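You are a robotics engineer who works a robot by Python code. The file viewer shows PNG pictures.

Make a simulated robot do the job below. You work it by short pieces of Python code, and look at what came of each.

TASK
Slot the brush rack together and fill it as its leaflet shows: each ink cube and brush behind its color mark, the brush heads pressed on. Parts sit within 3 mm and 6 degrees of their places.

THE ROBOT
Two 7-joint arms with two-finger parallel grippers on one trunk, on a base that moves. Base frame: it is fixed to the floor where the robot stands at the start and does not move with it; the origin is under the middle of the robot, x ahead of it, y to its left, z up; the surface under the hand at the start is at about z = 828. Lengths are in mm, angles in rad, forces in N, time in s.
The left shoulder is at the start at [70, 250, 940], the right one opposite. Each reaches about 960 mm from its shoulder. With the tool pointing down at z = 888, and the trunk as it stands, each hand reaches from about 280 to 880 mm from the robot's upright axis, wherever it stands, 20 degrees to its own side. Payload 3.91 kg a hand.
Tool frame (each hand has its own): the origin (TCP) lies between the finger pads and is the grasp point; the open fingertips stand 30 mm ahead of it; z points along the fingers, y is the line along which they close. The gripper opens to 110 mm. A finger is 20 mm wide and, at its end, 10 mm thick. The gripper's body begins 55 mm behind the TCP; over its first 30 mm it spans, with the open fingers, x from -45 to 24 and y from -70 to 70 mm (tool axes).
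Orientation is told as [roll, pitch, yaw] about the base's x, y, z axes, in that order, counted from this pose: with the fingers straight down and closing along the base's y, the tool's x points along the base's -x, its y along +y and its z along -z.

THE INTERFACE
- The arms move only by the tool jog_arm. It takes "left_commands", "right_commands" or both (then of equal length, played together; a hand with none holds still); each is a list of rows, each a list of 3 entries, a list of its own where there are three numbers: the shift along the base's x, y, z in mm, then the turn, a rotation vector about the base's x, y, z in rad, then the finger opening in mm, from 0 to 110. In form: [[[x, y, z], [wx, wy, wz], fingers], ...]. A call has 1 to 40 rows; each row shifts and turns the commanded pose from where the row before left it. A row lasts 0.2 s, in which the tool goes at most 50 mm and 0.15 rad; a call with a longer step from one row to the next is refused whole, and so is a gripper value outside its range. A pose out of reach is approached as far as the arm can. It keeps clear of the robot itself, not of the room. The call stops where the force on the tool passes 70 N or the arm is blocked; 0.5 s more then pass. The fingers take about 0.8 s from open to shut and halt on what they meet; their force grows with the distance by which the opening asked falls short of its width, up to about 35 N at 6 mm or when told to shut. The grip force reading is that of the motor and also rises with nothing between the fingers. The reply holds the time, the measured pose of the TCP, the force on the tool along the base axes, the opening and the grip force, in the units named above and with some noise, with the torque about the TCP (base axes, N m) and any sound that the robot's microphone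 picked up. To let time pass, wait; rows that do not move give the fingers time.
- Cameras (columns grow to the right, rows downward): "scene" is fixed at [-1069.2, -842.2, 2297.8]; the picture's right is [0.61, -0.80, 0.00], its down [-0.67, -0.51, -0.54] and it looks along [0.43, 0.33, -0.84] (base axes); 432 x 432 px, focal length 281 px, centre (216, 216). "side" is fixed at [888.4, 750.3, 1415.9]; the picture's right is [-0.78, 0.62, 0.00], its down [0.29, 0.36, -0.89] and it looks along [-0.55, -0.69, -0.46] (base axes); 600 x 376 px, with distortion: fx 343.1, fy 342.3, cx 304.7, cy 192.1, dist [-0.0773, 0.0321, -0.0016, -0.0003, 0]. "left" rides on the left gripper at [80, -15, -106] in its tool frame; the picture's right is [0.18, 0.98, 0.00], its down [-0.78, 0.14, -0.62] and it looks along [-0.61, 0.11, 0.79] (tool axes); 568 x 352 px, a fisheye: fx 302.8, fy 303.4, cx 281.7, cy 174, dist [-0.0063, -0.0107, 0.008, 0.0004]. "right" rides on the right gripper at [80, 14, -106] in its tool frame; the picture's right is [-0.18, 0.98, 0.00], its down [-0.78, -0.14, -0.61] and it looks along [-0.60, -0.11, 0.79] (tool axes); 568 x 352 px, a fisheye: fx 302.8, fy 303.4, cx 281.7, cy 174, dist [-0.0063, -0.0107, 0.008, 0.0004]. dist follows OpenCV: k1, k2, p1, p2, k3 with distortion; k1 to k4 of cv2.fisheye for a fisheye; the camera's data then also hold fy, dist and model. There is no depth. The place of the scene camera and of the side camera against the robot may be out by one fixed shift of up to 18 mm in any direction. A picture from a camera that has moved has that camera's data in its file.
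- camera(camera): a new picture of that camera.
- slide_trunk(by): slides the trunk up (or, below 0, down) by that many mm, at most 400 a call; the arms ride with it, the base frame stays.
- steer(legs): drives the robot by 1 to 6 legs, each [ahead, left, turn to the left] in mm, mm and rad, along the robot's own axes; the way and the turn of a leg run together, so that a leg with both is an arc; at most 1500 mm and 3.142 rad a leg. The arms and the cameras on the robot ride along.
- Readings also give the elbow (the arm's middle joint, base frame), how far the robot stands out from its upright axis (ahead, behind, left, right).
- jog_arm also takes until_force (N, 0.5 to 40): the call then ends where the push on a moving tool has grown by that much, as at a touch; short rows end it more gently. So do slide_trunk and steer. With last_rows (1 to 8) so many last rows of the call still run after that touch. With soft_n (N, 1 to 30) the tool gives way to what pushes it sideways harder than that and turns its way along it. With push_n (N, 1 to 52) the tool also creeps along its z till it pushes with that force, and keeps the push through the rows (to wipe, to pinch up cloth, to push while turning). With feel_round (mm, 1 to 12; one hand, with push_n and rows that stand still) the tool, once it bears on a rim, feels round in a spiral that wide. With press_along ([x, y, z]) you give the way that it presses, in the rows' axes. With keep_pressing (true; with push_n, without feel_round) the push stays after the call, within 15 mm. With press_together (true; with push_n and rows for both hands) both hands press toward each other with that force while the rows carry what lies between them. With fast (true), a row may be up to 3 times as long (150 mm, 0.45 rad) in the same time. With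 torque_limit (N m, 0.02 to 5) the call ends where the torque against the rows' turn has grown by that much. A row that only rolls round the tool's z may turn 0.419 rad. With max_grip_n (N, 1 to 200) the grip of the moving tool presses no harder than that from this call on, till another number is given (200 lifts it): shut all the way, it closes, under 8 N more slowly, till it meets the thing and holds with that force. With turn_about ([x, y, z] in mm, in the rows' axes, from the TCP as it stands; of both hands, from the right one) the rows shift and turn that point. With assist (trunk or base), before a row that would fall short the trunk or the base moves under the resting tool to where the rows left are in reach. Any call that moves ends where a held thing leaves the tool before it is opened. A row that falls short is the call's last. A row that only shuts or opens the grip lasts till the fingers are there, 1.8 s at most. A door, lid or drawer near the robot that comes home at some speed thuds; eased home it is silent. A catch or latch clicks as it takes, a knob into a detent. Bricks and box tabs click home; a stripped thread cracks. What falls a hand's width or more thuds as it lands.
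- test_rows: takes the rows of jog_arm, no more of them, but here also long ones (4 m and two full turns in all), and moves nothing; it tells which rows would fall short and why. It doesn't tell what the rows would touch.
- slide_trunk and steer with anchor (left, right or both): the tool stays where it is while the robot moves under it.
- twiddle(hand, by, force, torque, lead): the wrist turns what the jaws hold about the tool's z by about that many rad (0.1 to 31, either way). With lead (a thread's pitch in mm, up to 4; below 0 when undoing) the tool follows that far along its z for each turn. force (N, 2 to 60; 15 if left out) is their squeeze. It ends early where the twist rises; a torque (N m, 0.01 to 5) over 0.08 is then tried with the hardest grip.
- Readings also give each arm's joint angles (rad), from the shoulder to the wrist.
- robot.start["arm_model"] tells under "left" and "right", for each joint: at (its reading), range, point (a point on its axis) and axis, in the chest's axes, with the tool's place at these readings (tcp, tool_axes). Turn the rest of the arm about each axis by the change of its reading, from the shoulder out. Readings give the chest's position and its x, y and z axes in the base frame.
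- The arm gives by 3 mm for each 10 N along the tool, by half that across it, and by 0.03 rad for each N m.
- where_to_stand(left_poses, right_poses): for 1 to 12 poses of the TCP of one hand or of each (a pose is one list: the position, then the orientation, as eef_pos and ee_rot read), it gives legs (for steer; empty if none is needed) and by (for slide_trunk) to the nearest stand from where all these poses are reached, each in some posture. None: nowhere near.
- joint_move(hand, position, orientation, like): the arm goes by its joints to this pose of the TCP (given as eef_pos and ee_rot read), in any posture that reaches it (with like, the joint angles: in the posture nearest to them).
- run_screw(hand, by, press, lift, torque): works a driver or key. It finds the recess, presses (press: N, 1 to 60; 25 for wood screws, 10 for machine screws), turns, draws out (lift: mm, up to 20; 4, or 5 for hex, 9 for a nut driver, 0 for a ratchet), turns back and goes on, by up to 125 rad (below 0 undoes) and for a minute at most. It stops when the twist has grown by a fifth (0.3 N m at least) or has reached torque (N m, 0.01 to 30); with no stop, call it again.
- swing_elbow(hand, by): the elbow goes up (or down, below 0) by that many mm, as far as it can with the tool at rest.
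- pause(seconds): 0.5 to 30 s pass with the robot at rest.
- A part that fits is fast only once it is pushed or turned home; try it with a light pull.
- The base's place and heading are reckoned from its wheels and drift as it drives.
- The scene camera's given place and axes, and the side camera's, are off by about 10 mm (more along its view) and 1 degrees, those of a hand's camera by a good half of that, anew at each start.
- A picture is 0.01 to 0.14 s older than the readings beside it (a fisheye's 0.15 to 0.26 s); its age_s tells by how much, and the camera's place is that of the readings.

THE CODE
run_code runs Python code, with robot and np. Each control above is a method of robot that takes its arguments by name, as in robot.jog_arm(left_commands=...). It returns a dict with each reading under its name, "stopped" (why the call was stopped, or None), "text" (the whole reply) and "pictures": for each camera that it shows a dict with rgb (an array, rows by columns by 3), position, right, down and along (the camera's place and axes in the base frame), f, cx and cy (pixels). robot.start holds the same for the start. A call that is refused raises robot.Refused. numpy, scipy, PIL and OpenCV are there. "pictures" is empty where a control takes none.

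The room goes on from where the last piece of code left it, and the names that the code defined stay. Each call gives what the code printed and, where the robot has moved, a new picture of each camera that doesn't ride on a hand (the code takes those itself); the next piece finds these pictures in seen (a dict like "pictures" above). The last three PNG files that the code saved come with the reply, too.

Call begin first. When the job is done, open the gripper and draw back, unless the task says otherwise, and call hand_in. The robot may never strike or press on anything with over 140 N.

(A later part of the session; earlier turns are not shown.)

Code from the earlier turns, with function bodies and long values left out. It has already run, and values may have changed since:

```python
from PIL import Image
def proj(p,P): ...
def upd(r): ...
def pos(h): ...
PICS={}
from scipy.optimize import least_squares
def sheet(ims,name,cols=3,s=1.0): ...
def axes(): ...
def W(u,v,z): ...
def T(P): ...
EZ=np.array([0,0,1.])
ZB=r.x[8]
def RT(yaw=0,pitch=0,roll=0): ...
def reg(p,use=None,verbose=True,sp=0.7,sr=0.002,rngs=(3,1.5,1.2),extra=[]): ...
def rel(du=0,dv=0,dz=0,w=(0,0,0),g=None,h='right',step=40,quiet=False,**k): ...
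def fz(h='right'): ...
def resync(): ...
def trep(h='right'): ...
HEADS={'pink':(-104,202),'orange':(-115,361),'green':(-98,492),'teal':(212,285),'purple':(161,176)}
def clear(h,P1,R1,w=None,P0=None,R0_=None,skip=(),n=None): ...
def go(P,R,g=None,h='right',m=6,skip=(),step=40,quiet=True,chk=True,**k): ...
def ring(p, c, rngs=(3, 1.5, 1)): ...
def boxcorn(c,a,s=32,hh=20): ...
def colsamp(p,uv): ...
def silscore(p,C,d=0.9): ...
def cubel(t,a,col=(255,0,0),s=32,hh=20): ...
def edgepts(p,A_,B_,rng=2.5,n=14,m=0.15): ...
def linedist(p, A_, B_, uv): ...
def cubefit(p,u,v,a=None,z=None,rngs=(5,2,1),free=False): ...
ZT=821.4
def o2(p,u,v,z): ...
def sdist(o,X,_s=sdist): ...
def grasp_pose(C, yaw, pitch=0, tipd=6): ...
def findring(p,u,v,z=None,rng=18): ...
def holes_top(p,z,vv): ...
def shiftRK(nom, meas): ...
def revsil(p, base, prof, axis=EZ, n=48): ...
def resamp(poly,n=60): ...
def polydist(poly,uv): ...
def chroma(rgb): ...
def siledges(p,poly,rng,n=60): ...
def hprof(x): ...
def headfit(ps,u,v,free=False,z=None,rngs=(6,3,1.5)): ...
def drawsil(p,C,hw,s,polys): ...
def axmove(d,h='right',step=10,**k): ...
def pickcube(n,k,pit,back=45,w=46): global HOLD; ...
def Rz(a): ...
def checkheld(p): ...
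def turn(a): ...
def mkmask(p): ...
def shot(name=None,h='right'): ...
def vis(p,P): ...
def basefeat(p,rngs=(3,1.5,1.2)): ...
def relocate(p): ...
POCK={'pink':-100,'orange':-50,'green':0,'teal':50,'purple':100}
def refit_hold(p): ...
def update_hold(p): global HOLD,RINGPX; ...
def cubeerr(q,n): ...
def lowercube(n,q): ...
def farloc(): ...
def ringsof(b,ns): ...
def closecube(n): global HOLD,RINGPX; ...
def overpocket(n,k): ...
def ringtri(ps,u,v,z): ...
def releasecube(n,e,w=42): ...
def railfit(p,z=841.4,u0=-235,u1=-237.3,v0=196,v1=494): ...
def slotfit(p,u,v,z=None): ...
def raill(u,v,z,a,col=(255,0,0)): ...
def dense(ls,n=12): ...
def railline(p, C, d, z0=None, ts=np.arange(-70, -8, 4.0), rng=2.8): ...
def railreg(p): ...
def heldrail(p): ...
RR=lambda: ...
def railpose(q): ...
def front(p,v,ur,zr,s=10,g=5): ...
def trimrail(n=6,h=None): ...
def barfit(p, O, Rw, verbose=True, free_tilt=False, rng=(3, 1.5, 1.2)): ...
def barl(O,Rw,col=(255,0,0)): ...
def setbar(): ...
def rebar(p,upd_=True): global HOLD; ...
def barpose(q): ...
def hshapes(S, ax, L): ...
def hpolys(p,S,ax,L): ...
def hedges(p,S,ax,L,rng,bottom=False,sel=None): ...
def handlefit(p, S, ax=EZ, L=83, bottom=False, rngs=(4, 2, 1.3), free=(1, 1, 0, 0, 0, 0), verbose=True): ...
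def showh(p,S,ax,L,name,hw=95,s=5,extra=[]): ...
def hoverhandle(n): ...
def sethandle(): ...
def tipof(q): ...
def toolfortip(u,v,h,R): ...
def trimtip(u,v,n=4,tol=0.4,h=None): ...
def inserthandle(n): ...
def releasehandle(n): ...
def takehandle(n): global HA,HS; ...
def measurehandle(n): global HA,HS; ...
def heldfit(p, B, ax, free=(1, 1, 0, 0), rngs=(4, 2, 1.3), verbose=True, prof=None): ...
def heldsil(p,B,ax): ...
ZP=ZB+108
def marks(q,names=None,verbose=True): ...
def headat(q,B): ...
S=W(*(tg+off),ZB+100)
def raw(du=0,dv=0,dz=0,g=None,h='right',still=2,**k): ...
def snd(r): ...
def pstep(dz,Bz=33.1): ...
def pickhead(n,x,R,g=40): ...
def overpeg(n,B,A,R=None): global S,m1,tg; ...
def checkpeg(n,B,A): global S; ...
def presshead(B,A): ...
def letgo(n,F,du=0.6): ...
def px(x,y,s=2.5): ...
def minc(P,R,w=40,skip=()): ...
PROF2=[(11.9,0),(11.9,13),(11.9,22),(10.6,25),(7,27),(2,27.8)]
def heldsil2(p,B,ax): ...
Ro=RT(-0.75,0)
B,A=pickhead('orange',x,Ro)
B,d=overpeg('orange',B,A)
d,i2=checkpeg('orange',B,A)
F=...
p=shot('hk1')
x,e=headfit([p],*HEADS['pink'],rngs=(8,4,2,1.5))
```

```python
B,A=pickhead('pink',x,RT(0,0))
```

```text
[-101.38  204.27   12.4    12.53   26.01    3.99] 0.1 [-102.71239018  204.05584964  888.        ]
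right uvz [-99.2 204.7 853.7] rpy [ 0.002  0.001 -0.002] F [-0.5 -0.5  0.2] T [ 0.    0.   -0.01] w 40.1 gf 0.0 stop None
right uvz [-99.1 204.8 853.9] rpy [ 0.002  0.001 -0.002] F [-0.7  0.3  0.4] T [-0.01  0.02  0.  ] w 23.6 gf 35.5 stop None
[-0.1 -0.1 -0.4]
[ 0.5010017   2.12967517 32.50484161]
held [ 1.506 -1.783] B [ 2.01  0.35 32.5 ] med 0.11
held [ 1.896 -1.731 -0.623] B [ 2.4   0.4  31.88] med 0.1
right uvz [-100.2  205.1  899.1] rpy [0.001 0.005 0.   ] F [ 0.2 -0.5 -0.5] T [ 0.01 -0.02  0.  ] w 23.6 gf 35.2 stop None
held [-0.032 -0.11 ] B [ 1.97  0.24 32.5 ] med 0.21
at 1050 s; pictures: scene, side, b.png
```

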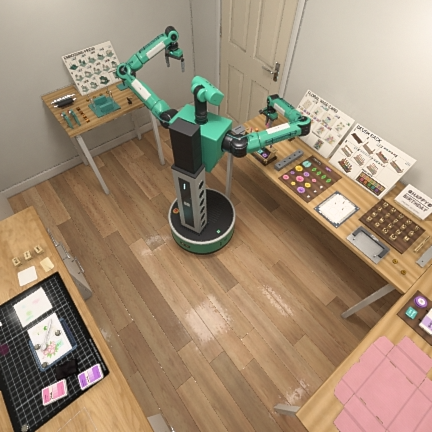

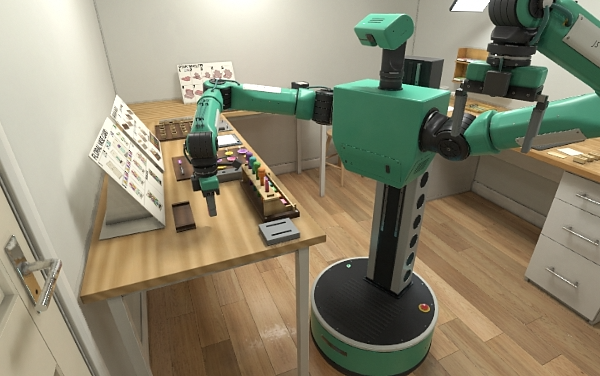

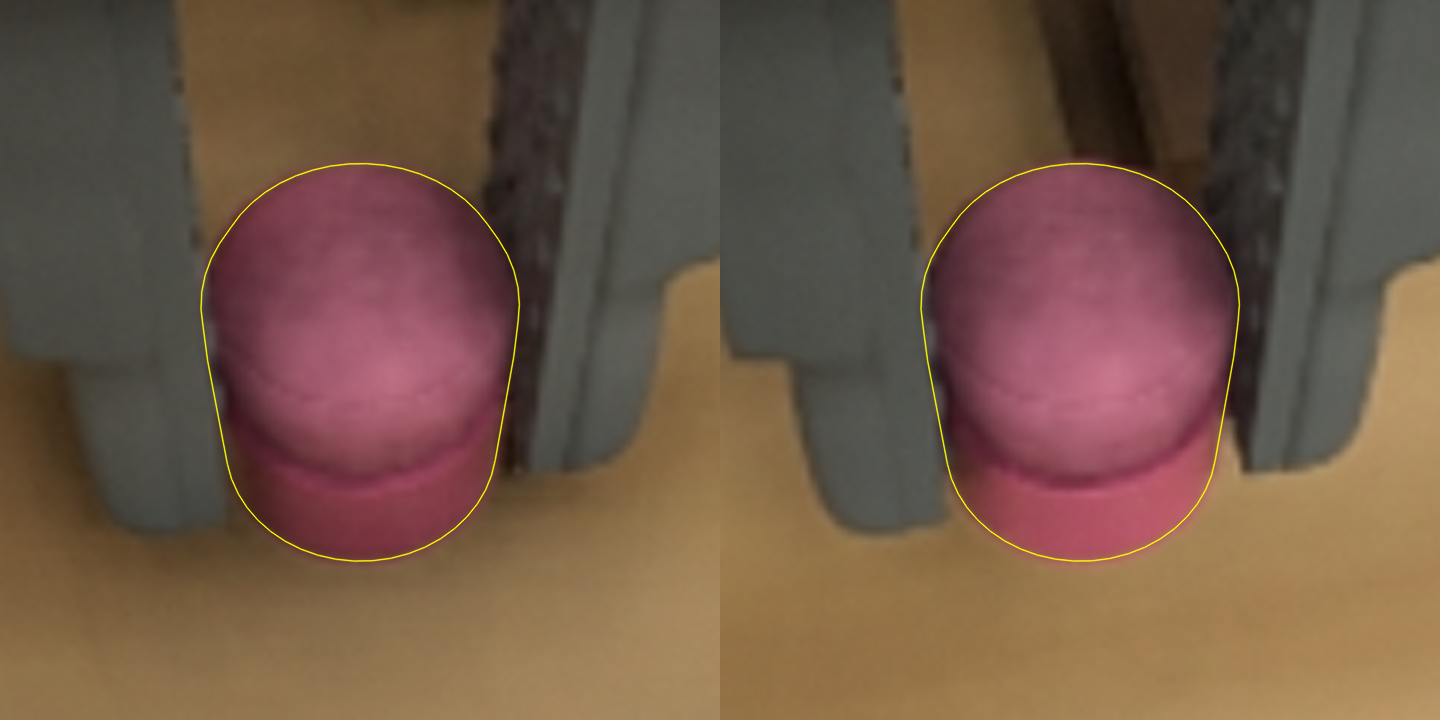

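```python
B=np.array([1.95,0.33,32.5])
go(W(-100,200,1015),RT(0,0),step=25)
B,d=overpeg('pink',B,A)
```

```text
held [0.142 0.036] B [ 2.09  0.37 32.5 ] med 0.1
{'pink': [-100.01, 27.81], 'orange': [-49.71, 28.9], 'green': [1.02, 28.67]}
held [0.015 0.072] B [ 2.11  0.44 32.5 ] med 0.11
{'orange': [-50.7, 27.75], 'green': [0.56, 27.83]}
{'orange': [-0.99, -1.15], 'green': [-0.46, -0.84]}
off [-0.99 -1.15] head-peg [ 0.68 -0.04] 7.7
at 1058 s; pictures: scene, side, b.png
```

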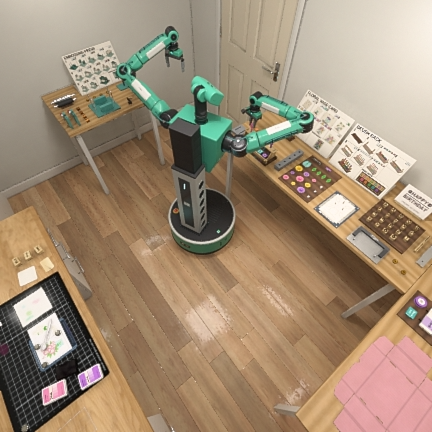

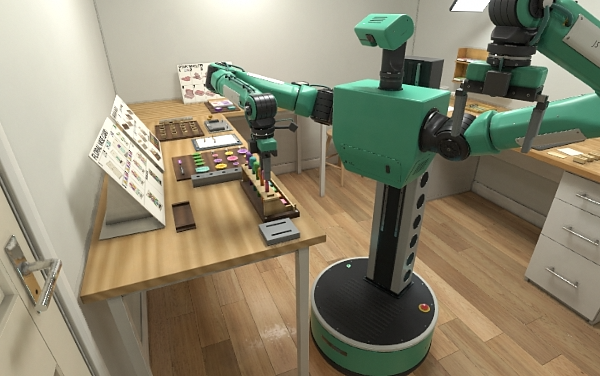

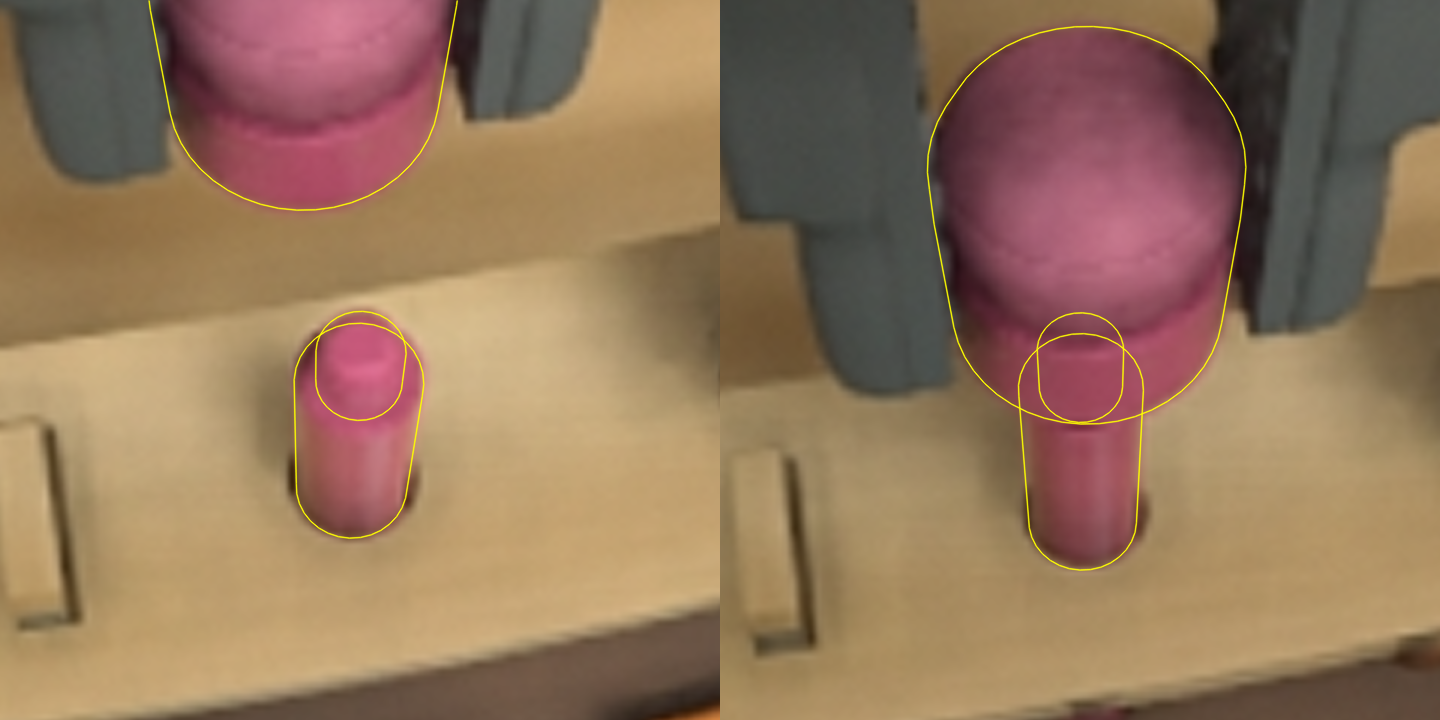

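```python
resync(); raw(dz=-2); heard,F=presshead(B,A)
```

```text
right uvz [-99.2  30.3 983.6] rpy [ 0.001  0.001 -0.003] F [ 0.4 -0.6  0.2] T [-0.01 -0.02 -0.01] w 23.6 gf 35.1 stop stopped in row 4 (right hand): the force on the tool changed by as much as was asked; the 
[] [ 0.5 -0.1 -0.2] gap 11.87
F [ 0.  -0.6  3.3] gap 11.57 uv [-99.5  30.3] [] [] None
F [-0.2  0.3  3.9] gap 9.47 uv [-99.1  30. ] [] [] None
F [-0.3 -0.6  6.3] gap 9.27 uv [-98.8  29.8] [] [] None
F [-0.2 -0.1  8.8] gap 9.17 uv [-99.3  29.8] [] [] None
F [-0.3 -0.2 11.4] gap 10.07 uv [-99.3  30.3] [] [] None
F [ 0.2 -0.4 10.9] gap 10.07 uv [-99.2  29.7] [] [] None
F [ 0.4 -0.3 13.8] gap 9.97 uv [-99.2  30.3] [] [] None
held [ 0.065 -0.004] B [ 2.09  0.43 32.5 ] med 0.11
at 1069 s; pictures: scene, side, b.png
```

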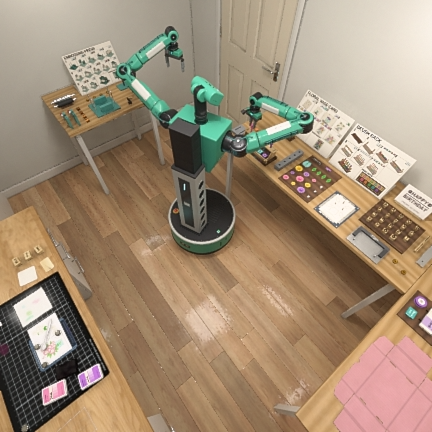

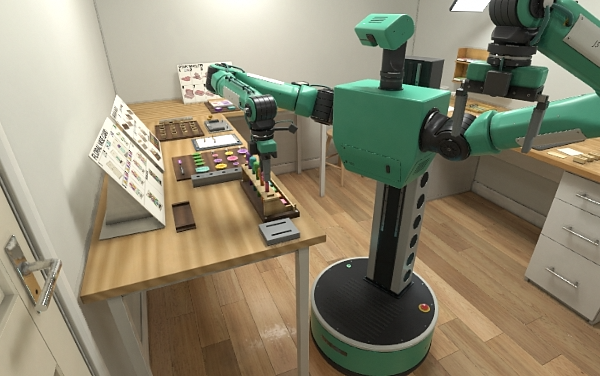

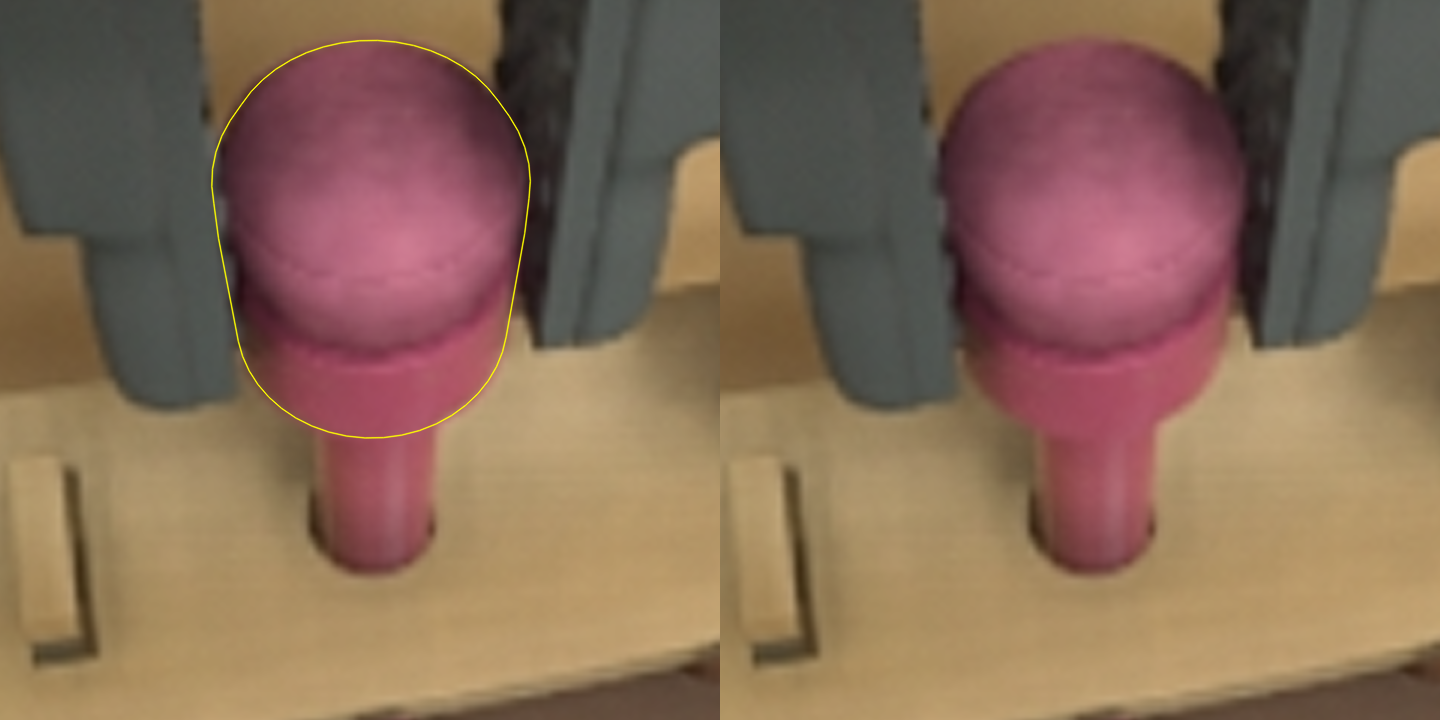

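```python
raw(dz=7); print(fz(),pos('right')[2]-B[2]-ZB-100); raw(dz=8); print(fz())
upd(robot.pause(seconds=0.5)); q0=shot(); heldfit(q0,B,A)
go(W(-100,52,ZP+B[2]+13),RT(0,0),step=10,m=3); upd(robot.pause(seconds=0.5))
q=shot(); B2,_=heldfit(q,B,A); m1=marks(q); print(headat(q,B2))
Sx,ax,L=handlefit(q,W(*m1['pink'],ZB+100),EZ,34,bottom=True,free=(1,1,0,1,1,0)); print(T(Sx),T(Sx+100*ax)-T(Sx))
sheet([drawsil(q0,S+5*EZ,60,6,[]),drawsil(q,W(*m1['pink'],ZB+105),60,6,[heldsil(q,B2,A)]+hpolys(q,W(*m1['pink'],ZB+100),EZ,34))],'b.png',2)
```

```text
[-0.   0.3 -0.8] 11.171319105141038
[-0.1 -0.3 -0.1]
held [0.02 0.07] B [ 2.11  0.44 32.5 ] med 0.12
held [-0.015 -0.02 ] B [ 2.08  0.35 32.5 ] med 0.09
{'pink': [-99.78, 27.48], 'orange': [-49.92, 27.8], 'green': [1.18, 27.77]}
[-99.69329073  51.35651991 958.89681398]
fit [ 0.034  0.016  0.008  0.025 -0.117] n [72, 7] med 0.2
[-99.79142771  27.44521206 939.32858262] [-0.82043776  2.48619842 99.96572262]
at 1075 s; pictures: scene, side, b.png
```

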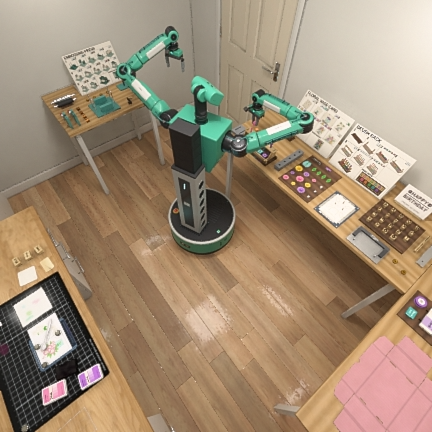

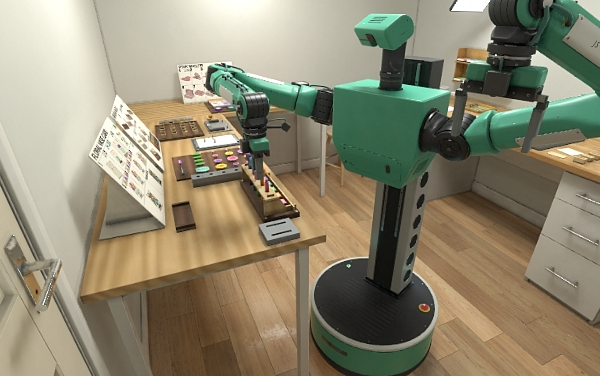

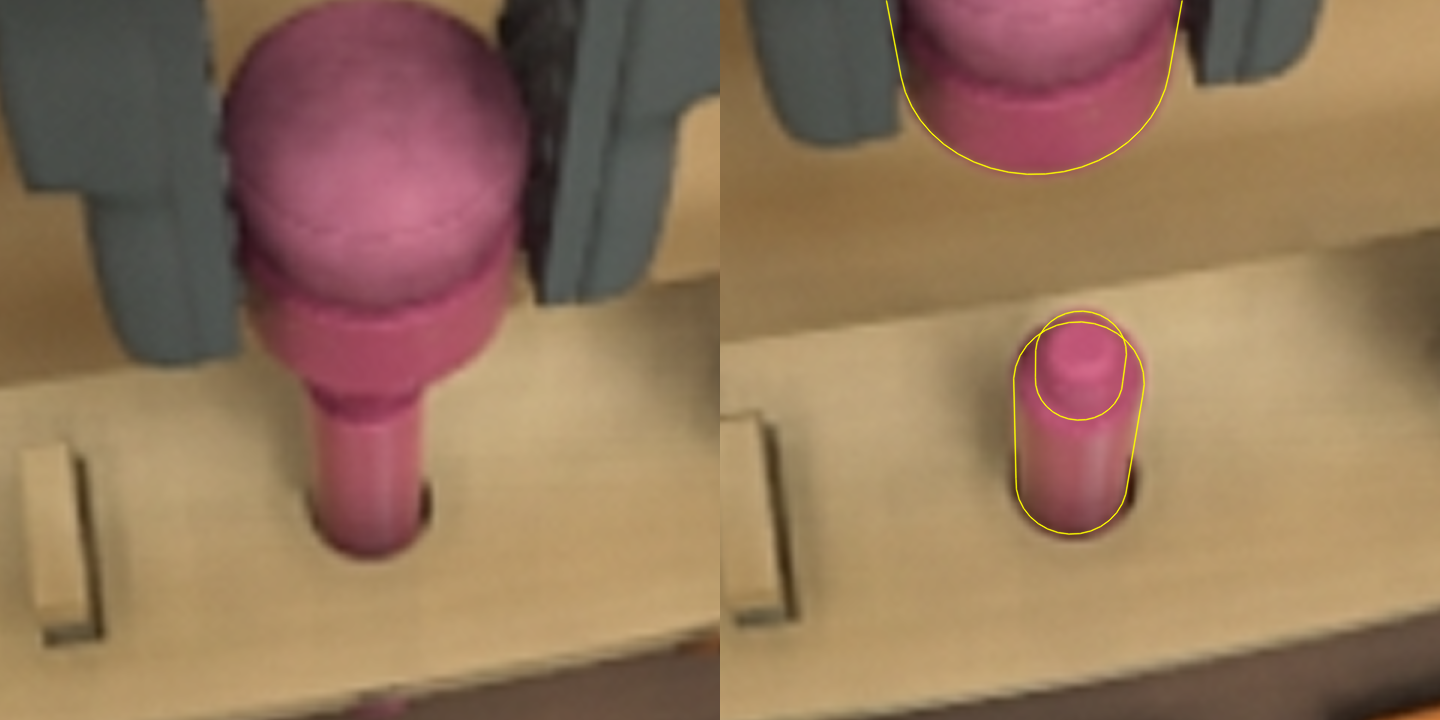

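```python
B=B2; tg=m1['pink']; hb=headat(q,B)
def shoulder_check(qq,name=None):
    m2=marks(qq,['orange','green'],verbose=False); off=np.mean([m2[k]-m1[k] for k in m2],0); h=headat(qq,B)
    Sx=W(*(tg+off),ZB+100)
    # sides of the handle's body give u; the head's axis is drawn as a small ring at shoulder height
    poly=hpolys(qq,Sx,EZ,34)[0]; Q,N=resamp(poly,120); E=siledges(qq,poly,3,120)
    ok=(np.abs(N[:,0])>0.9)&(polydist(heldsil(qq,B,A),Q)>2)&(Q[:,1]>Q[:,1].min()+14)
    dd=((E-Q)*N).sum(1); l=np.median(dd[ok&(N[:,0]<0)]); r_=np.median(dd[ok&(N[:,0]>0)])
    sc=np.linalg.norm(proj(qq,Sx+axes()[0])-proj(qq,Sx)); du=-(r_-l)/2/sc
    print('off',np.round(off,2),'head-peg',np.round(h[:2]-(tg+off),2),'gap',round(h[2]-ZB-100,1),'handle sides du',round(du,2),ok.sum())
    a=np.arange(40)*np.pi/20; U,V=axes(); ringh=proj(qq,W(h[0],h[1],ZB+100)+6*(np.cos(a)[:,None]*U+np.sin(a)[:,None]*V))
    return h[:2]-(tg+off),drawsil(qq,Sx,40,9,[ringh])
d0,i0=shoulder_check(q0)
rel(tg[0]-hb[0],tg[1]-hb[1],0,step=10,quiet=True); rel(dz=ZB+118-hb[2],step=5,quiet=True); upd(robot.pause(seconds=0.5))
q1=shot(); d1,i1=shoulder_check(q1); sheet([i0,i1],'b.png',2)
```

```text
off [0.01 0.59] head-peg [ 0.42 -0.34] gap 19.3 handle sides du -0.35 28
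off [-0.12 -0.15] head-peg [-0.59 -0.47] gap 17.5 handle sides du -0.0 25
at 1078 s; pictures: scene, side, b.png
```

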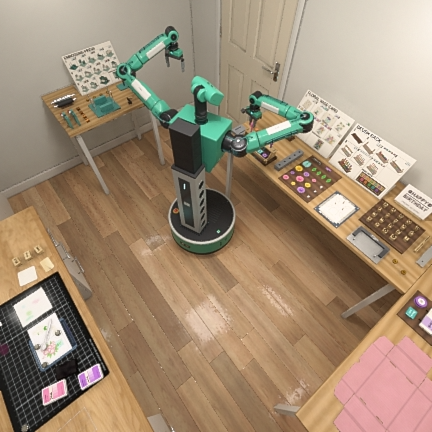

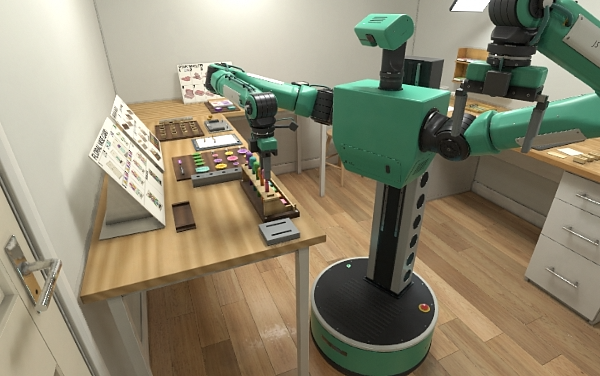

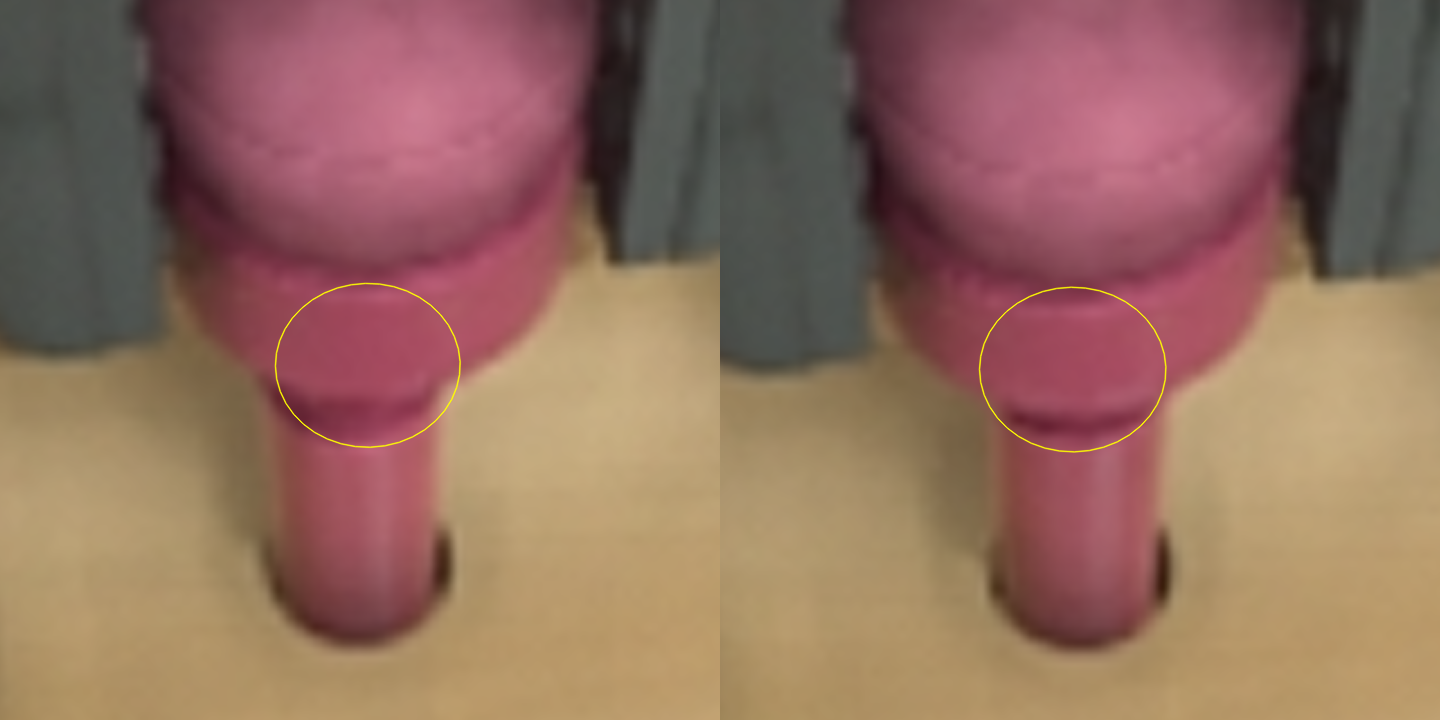

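```python
r=rel(du=0.2,dv=0.2,dz=-13.5,step=1.5,until_force=3); F=fz(); gap=pos('right')[2]-B[2]-ZB-100; print(F,gap)
q2=shot(); d2,i2=shoulder_check(q2); sheet([i1,i2],'a.png',2)
if gap<9: heard,F=presshead(B,A)
```

```text
right uvz [-101.1   29.1  980.5] rpy [-0.007 -0.002  0.006] F [0.2 0.1 0.5] T [ 0.01 -0.02 -0.01] w 23.6 gf 35.1 stop stopped in row 9 (right hand): the force on the tool changed by as much as was asked; the 
[ 0.2  0.3 -0.3] 8.871319105141083
off [-0.57 -0.09] head-peg [-0.91 -0.27] gap 8.9 handle sides du -0.43 14
right uvz [-100.2   29.   979.1] rpy [-0.006 -0.002  0.005] F [-0.8 -0.4  0. ] T [-0.06 -0.02  0.01] w 23.6 gf 35.2 stop stopped in row 3 (right hand): the force on the tool changed by as much as was asked; the 
[] [ 0.1  0.1 -0.1] gap 7.37
F [-0.3  0.2  0.1] gap 6.77 uv [-100.5   29. ] [] [] None
F [0.4 0.1 4. ] gap 6.87 uv [-100.6   28.8] [] [] None
F [-0.  -0.4  5.5] gap 7.27 uv [-100.1   27.7] [] [] None
F [-0.6  0.   6.5] gap 6.97 uv [-100.4   27.3] [] [] None
F [0.3 0.4 6.5] gap 5.77 uv [-100.1   28. ] [] [] None
F [0.2 0.3 8.1] gap 6.57 uv [-101.2   27.8] [] [] None
F [ 0.  -0.1  5.8] gap 5.17 uv [-99.1  27.8] [] [] None
F [0.1 0.2 6.2] gap 3.27 uv [-100.1   27. ] ['heard: snap'] [] None
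F [ 0.3 -0.1  7.3] gap 1.67 uv [-101.7   27.6] [] [] None
F [-0.   0.   8.4] gap 2.77 uv [-99.5  27.9] [] [] None
F [ 0.   0.1 11. ] gap 2.67 uv [-99.7  27.2] [] [] None
F [ 0.3 -0.4 13. ] gap 2.67 uv [-100.1   28.1] [] [] None
F [-0.1 -0.1 17.6] gap 1.37 uv [-100.5   28.5] [] [] None
held [0.105 0.003] B [ 2.08  0.45 32.5 ] med 0.1
at 1099 s; pictures: scene, side, a.png, b.png
```

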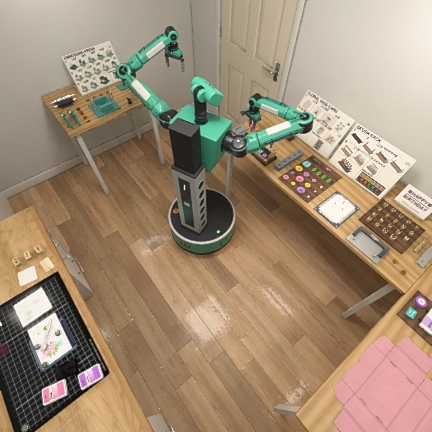

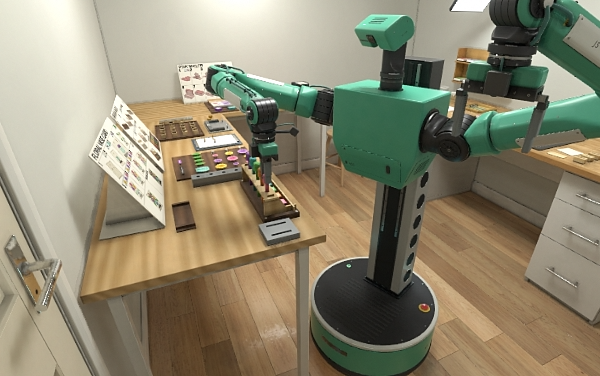

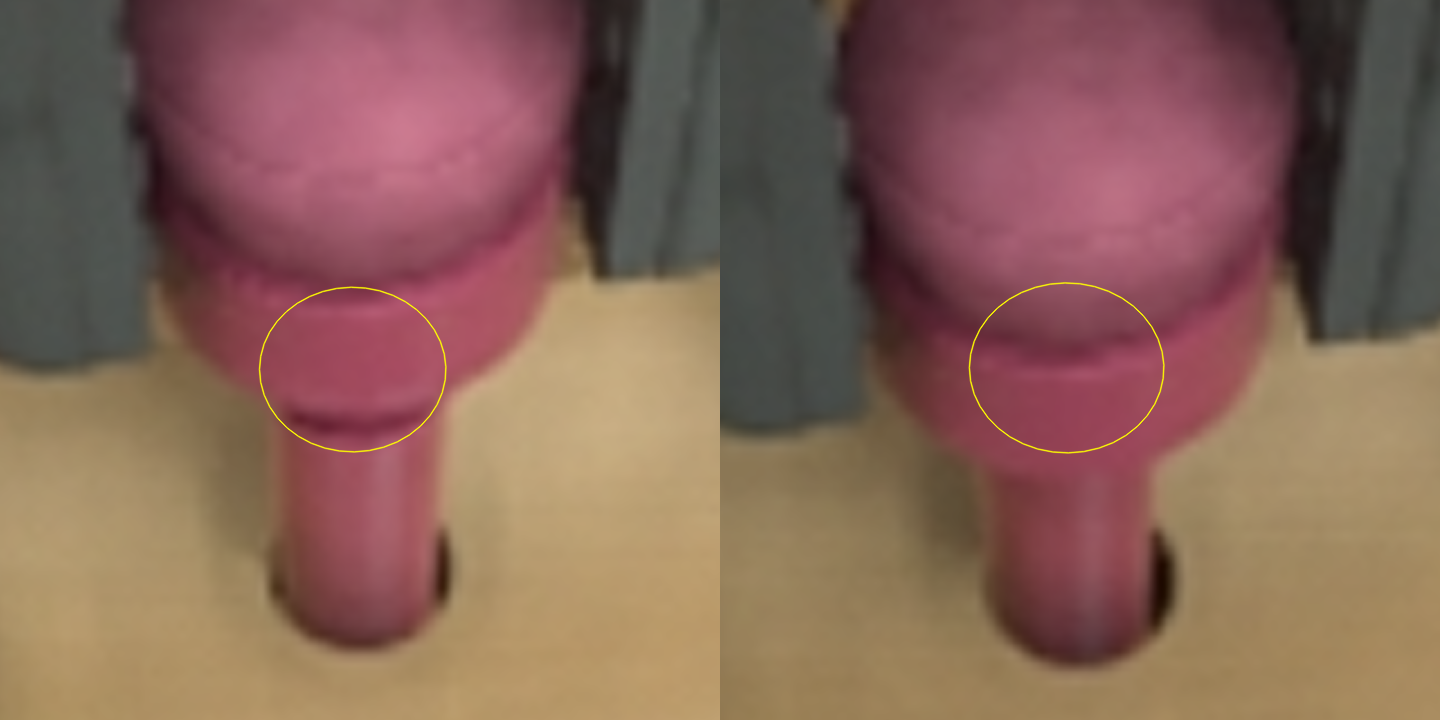

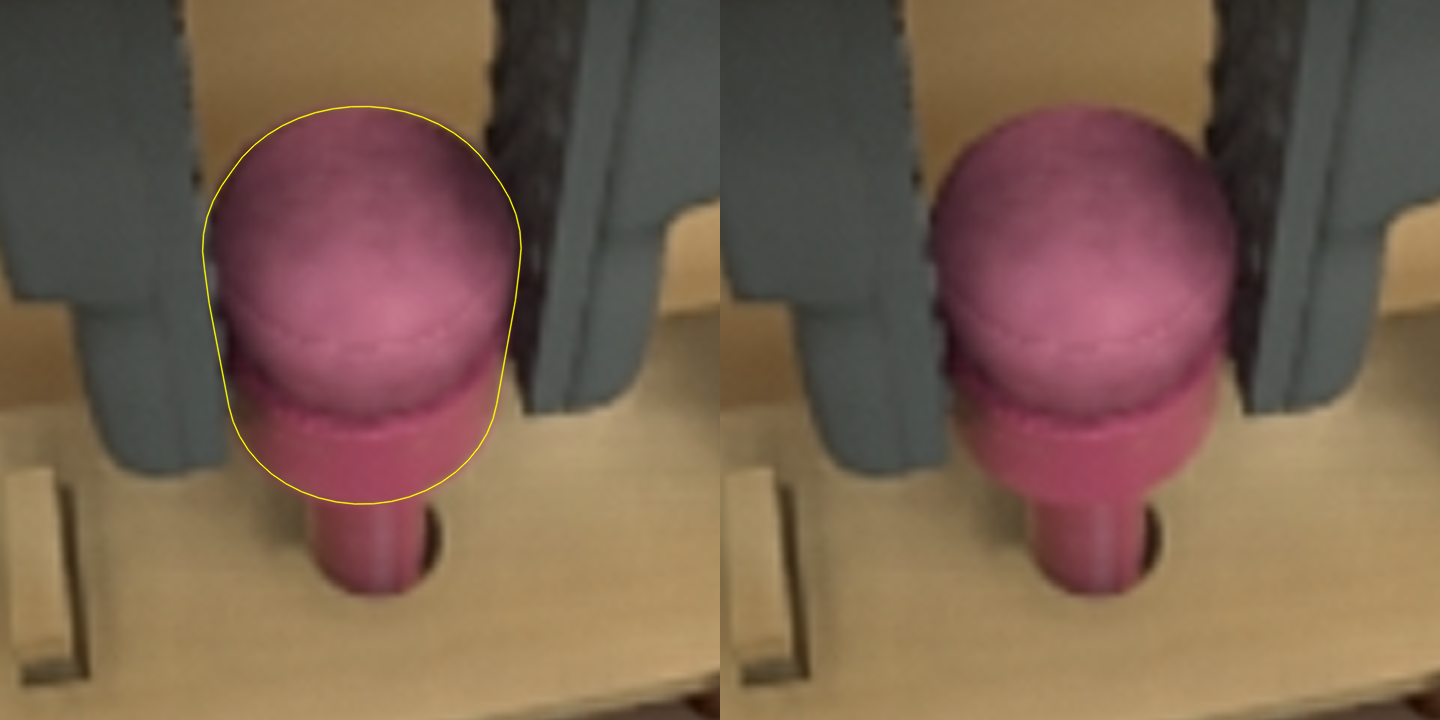

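```python
letgo('pink',F,du=0.7)
go(W(-80,50,1040),RT(0,0),g=100); go(W(-30,190,1035),RT(0,0))
turn(-0.39)
go(W(0,0,1045),RT(0,0),g=110); upd(robot.pause(seconds=0.5)); p=shot('fin0'); relocate(p)
f1=reg(shot('fin1'))
go(W(0,-70,1012),RT(0,-0.3)); upd(robot.pause(seconds=0.5)); f2=reg(shot('fin2'))
for q,n in((f1,'a.png'),(f2,'r.png')): Image.fromarray(q['rgb'][::-1,::-1]).resize((1420,880),Image.LANCZOS).save(n)
```

```text
[-0.   0.4 -0.3]
right uvz [-99.   27.3 974.1] rpy [-0.006 -0.004  0.004] F [-0.2  0.1 -0.3] T [-0.02  0.03  0.01] w 36.0 gf 0.2 stop None
right uvz [ -98.7   26.6 1024. ] rpy [-0.006 -0.004  0.004] F [-0.3  1.1  0.1] T [-0.02  0.04  0.03] w 36.0 gf 0.0 stop None
[-61.8, 32.0, -0.25] None
right uvz [ -35.   192.3 1034.6] rpy [0.005 0.001 0.004] F [-0.3 -0.4  0. ] T [ 0.01 -0.03  0.  ] w 100.1 gf 0.1 stop None
[('r_purple', [-0.5, -0.6]), ('r_teal', [-0.3, -0.5]), ('r_orange', [-0.0, -0.3]), ('r_pink', [-0.0, -0.3]), ('r_green', [-0.2, -0.5])]
rack frame shift [-0.17 -0.44] -0.0014
feat [('r_purple', [-0.3, 0.0]), ('r_teal', [-0.0, 0.0]), ('r_orange', [0.2, 0.0]), ('r_pink', [0.2, -0.0]), ('r_green', [0.0, 0.0])]
true tcp [   1.79   -0.38 1047.12] d [-0.08 -0.09  0.52] [-0.0001  0.0002 -0.0001] rms px 0.05
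feat [('r_purple', [1.7, 1.1]), ('r_teal', [1.7, 1.0]), ('r_orange', [1.9, 0.9]), ('r_pink', [1.9, 0.7]), ('r_green', [1.8, 0.9])]
true tcp [  -1.2   -69.37 1013.34] d [-1.54 -0.92  0.24] [ 0.0018  0.0004 -0.0003] rms px 0.05
at 1117 s; pictures: scene, side, b.png, a.png, r.png
```

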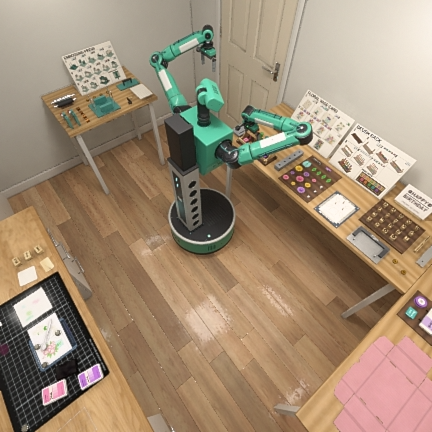

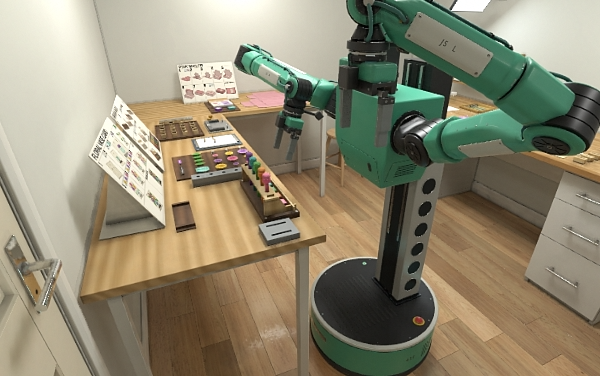

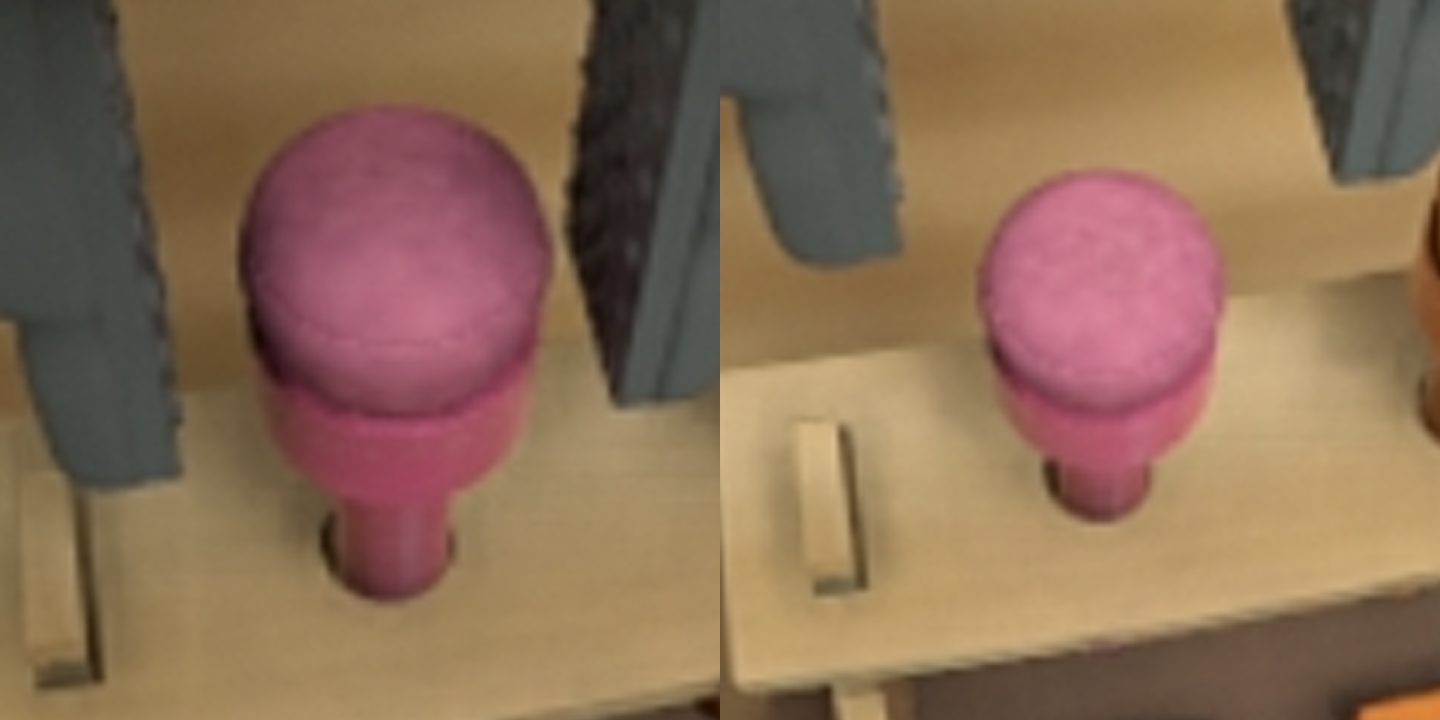

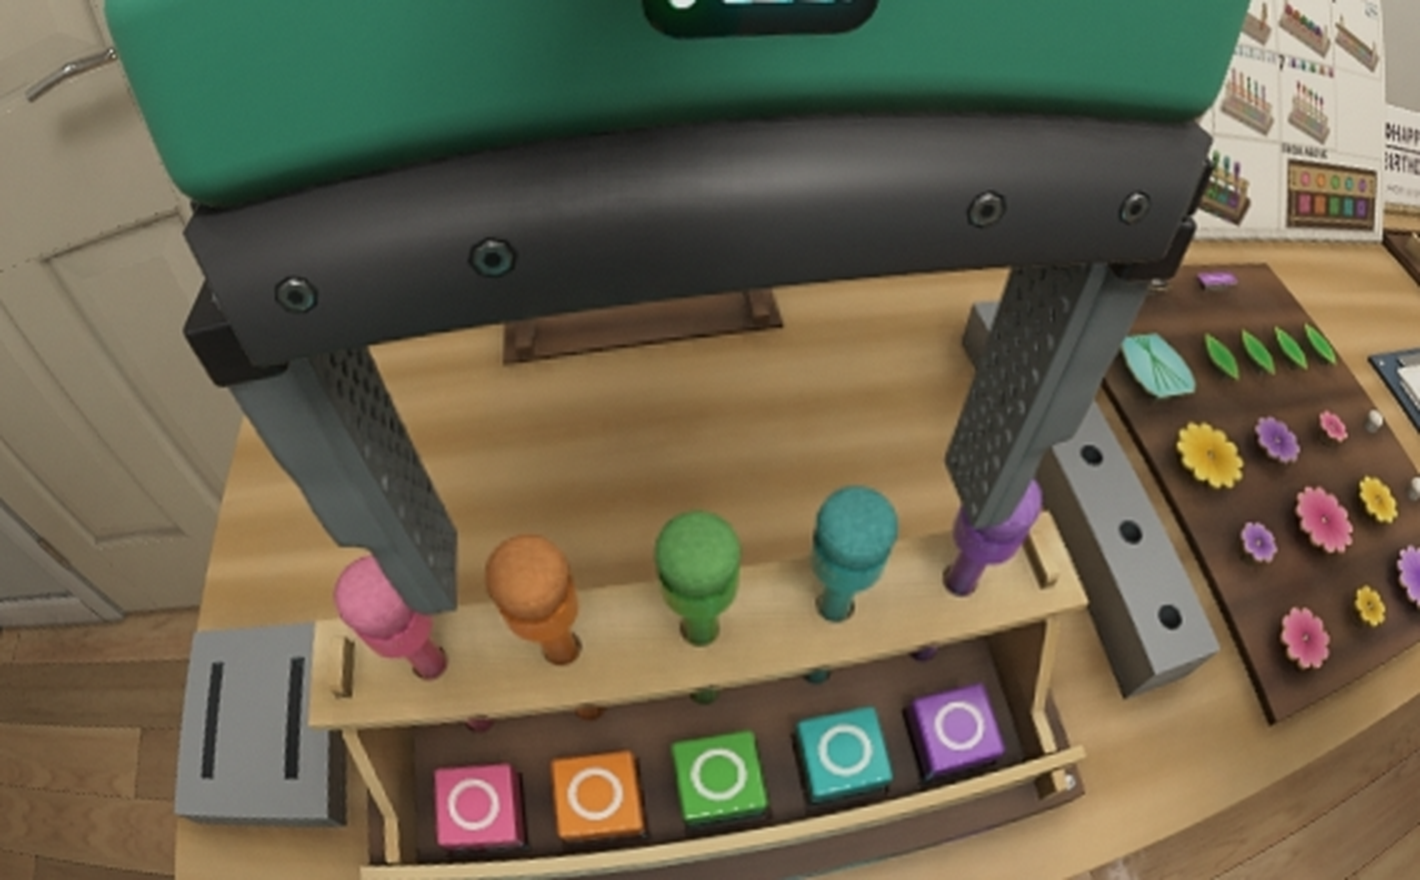

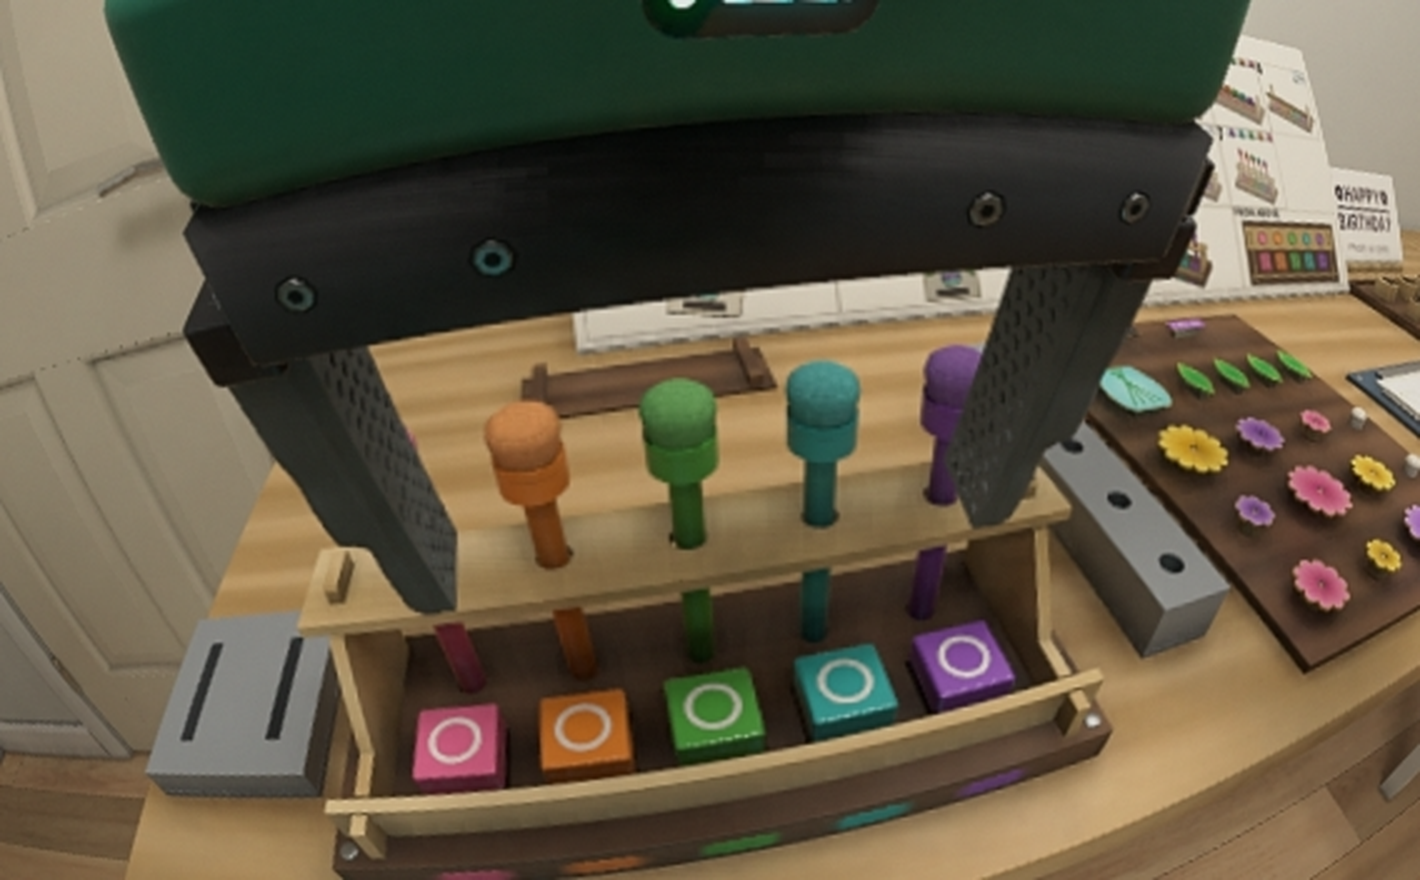

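```python
views=[f1,f2]
for P,R in ((W(-60,-60,1012),RT(0,-0.3)),(W(65,-55,1012),RT(0,-0.3)),(W(65,-5,1040),RT(0,0)),(W(-60,-5,1040),RT(0,0))):
    go(P,R); upd(robot.pause(seconds=0.5)); views.append(reg(shot(),verbose=False))
def head3(n):
    y=np.array([POCK[n],28.,ZB+101]); out=None
    for rng in (4,2,1.3):
        Es=[]
        for p in views:
            poly=revsil(p,W(*y),PROF2); Q,N=resamp(poly,60); M=p['mask']; uv=np.round(Q+2*N).astype(int); ok=M[uv[:,1].clip(0,351),uv[:,0].clip(0,567)]==0
            hs=revsil(p,W(y[0],y[1],ZB+66),[(6.5,0),(6.5,34)]); ok&=polydist(hs,Q)>0
            Es.append(siledges(p,poly,rng,60)[ok] if ok.mean()>0.7 else None)
        def res(z): return np.r_[np.concatenate([polydist(revsil(p,W(*z[:3]),PROF2),e)-z[3] for p,e in zip(views,Es) if e is not None]),z[3]]
        r=least_squares(res,np.r_[y,0.01],loss='cauchy',f_scale=0.4,diff_step=1e-5); y=r.x[:3]
    return np.round(y-[0,0,ZB],2),sum(e is not None for e in Es),round(float(np.median(np.abs(r.fun))),2)
for n in POCK: print(n,head3(n))
sheet([v['rgb'][::-1,::-1] for v in views[2:]],'r.png',2,1.4)
lp=PICS['leaf_b']; sheet([PICS[k]['rgb'][::-1,::-1] for k in('leaf_a','leaf_b','leaf_c')],'a.png',2,1.5)
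```

```text
pink (array([-99.58,  27.89, 100.95]), 4, 0.14)
orange (array([-50.4 ,  28.8 , 100.73]), 4, 0.18)
green (array([  0.63,  28.28, 101.17]), 4, 0.22)
teal (array([ 49.76,  28.53, 101.31]), 4, 0.25)
purple (array([100.5 ,  28.32, 100.84]), 3, 0.16)
at 1127 s; pictures: scene, side, r.png, a.png
```

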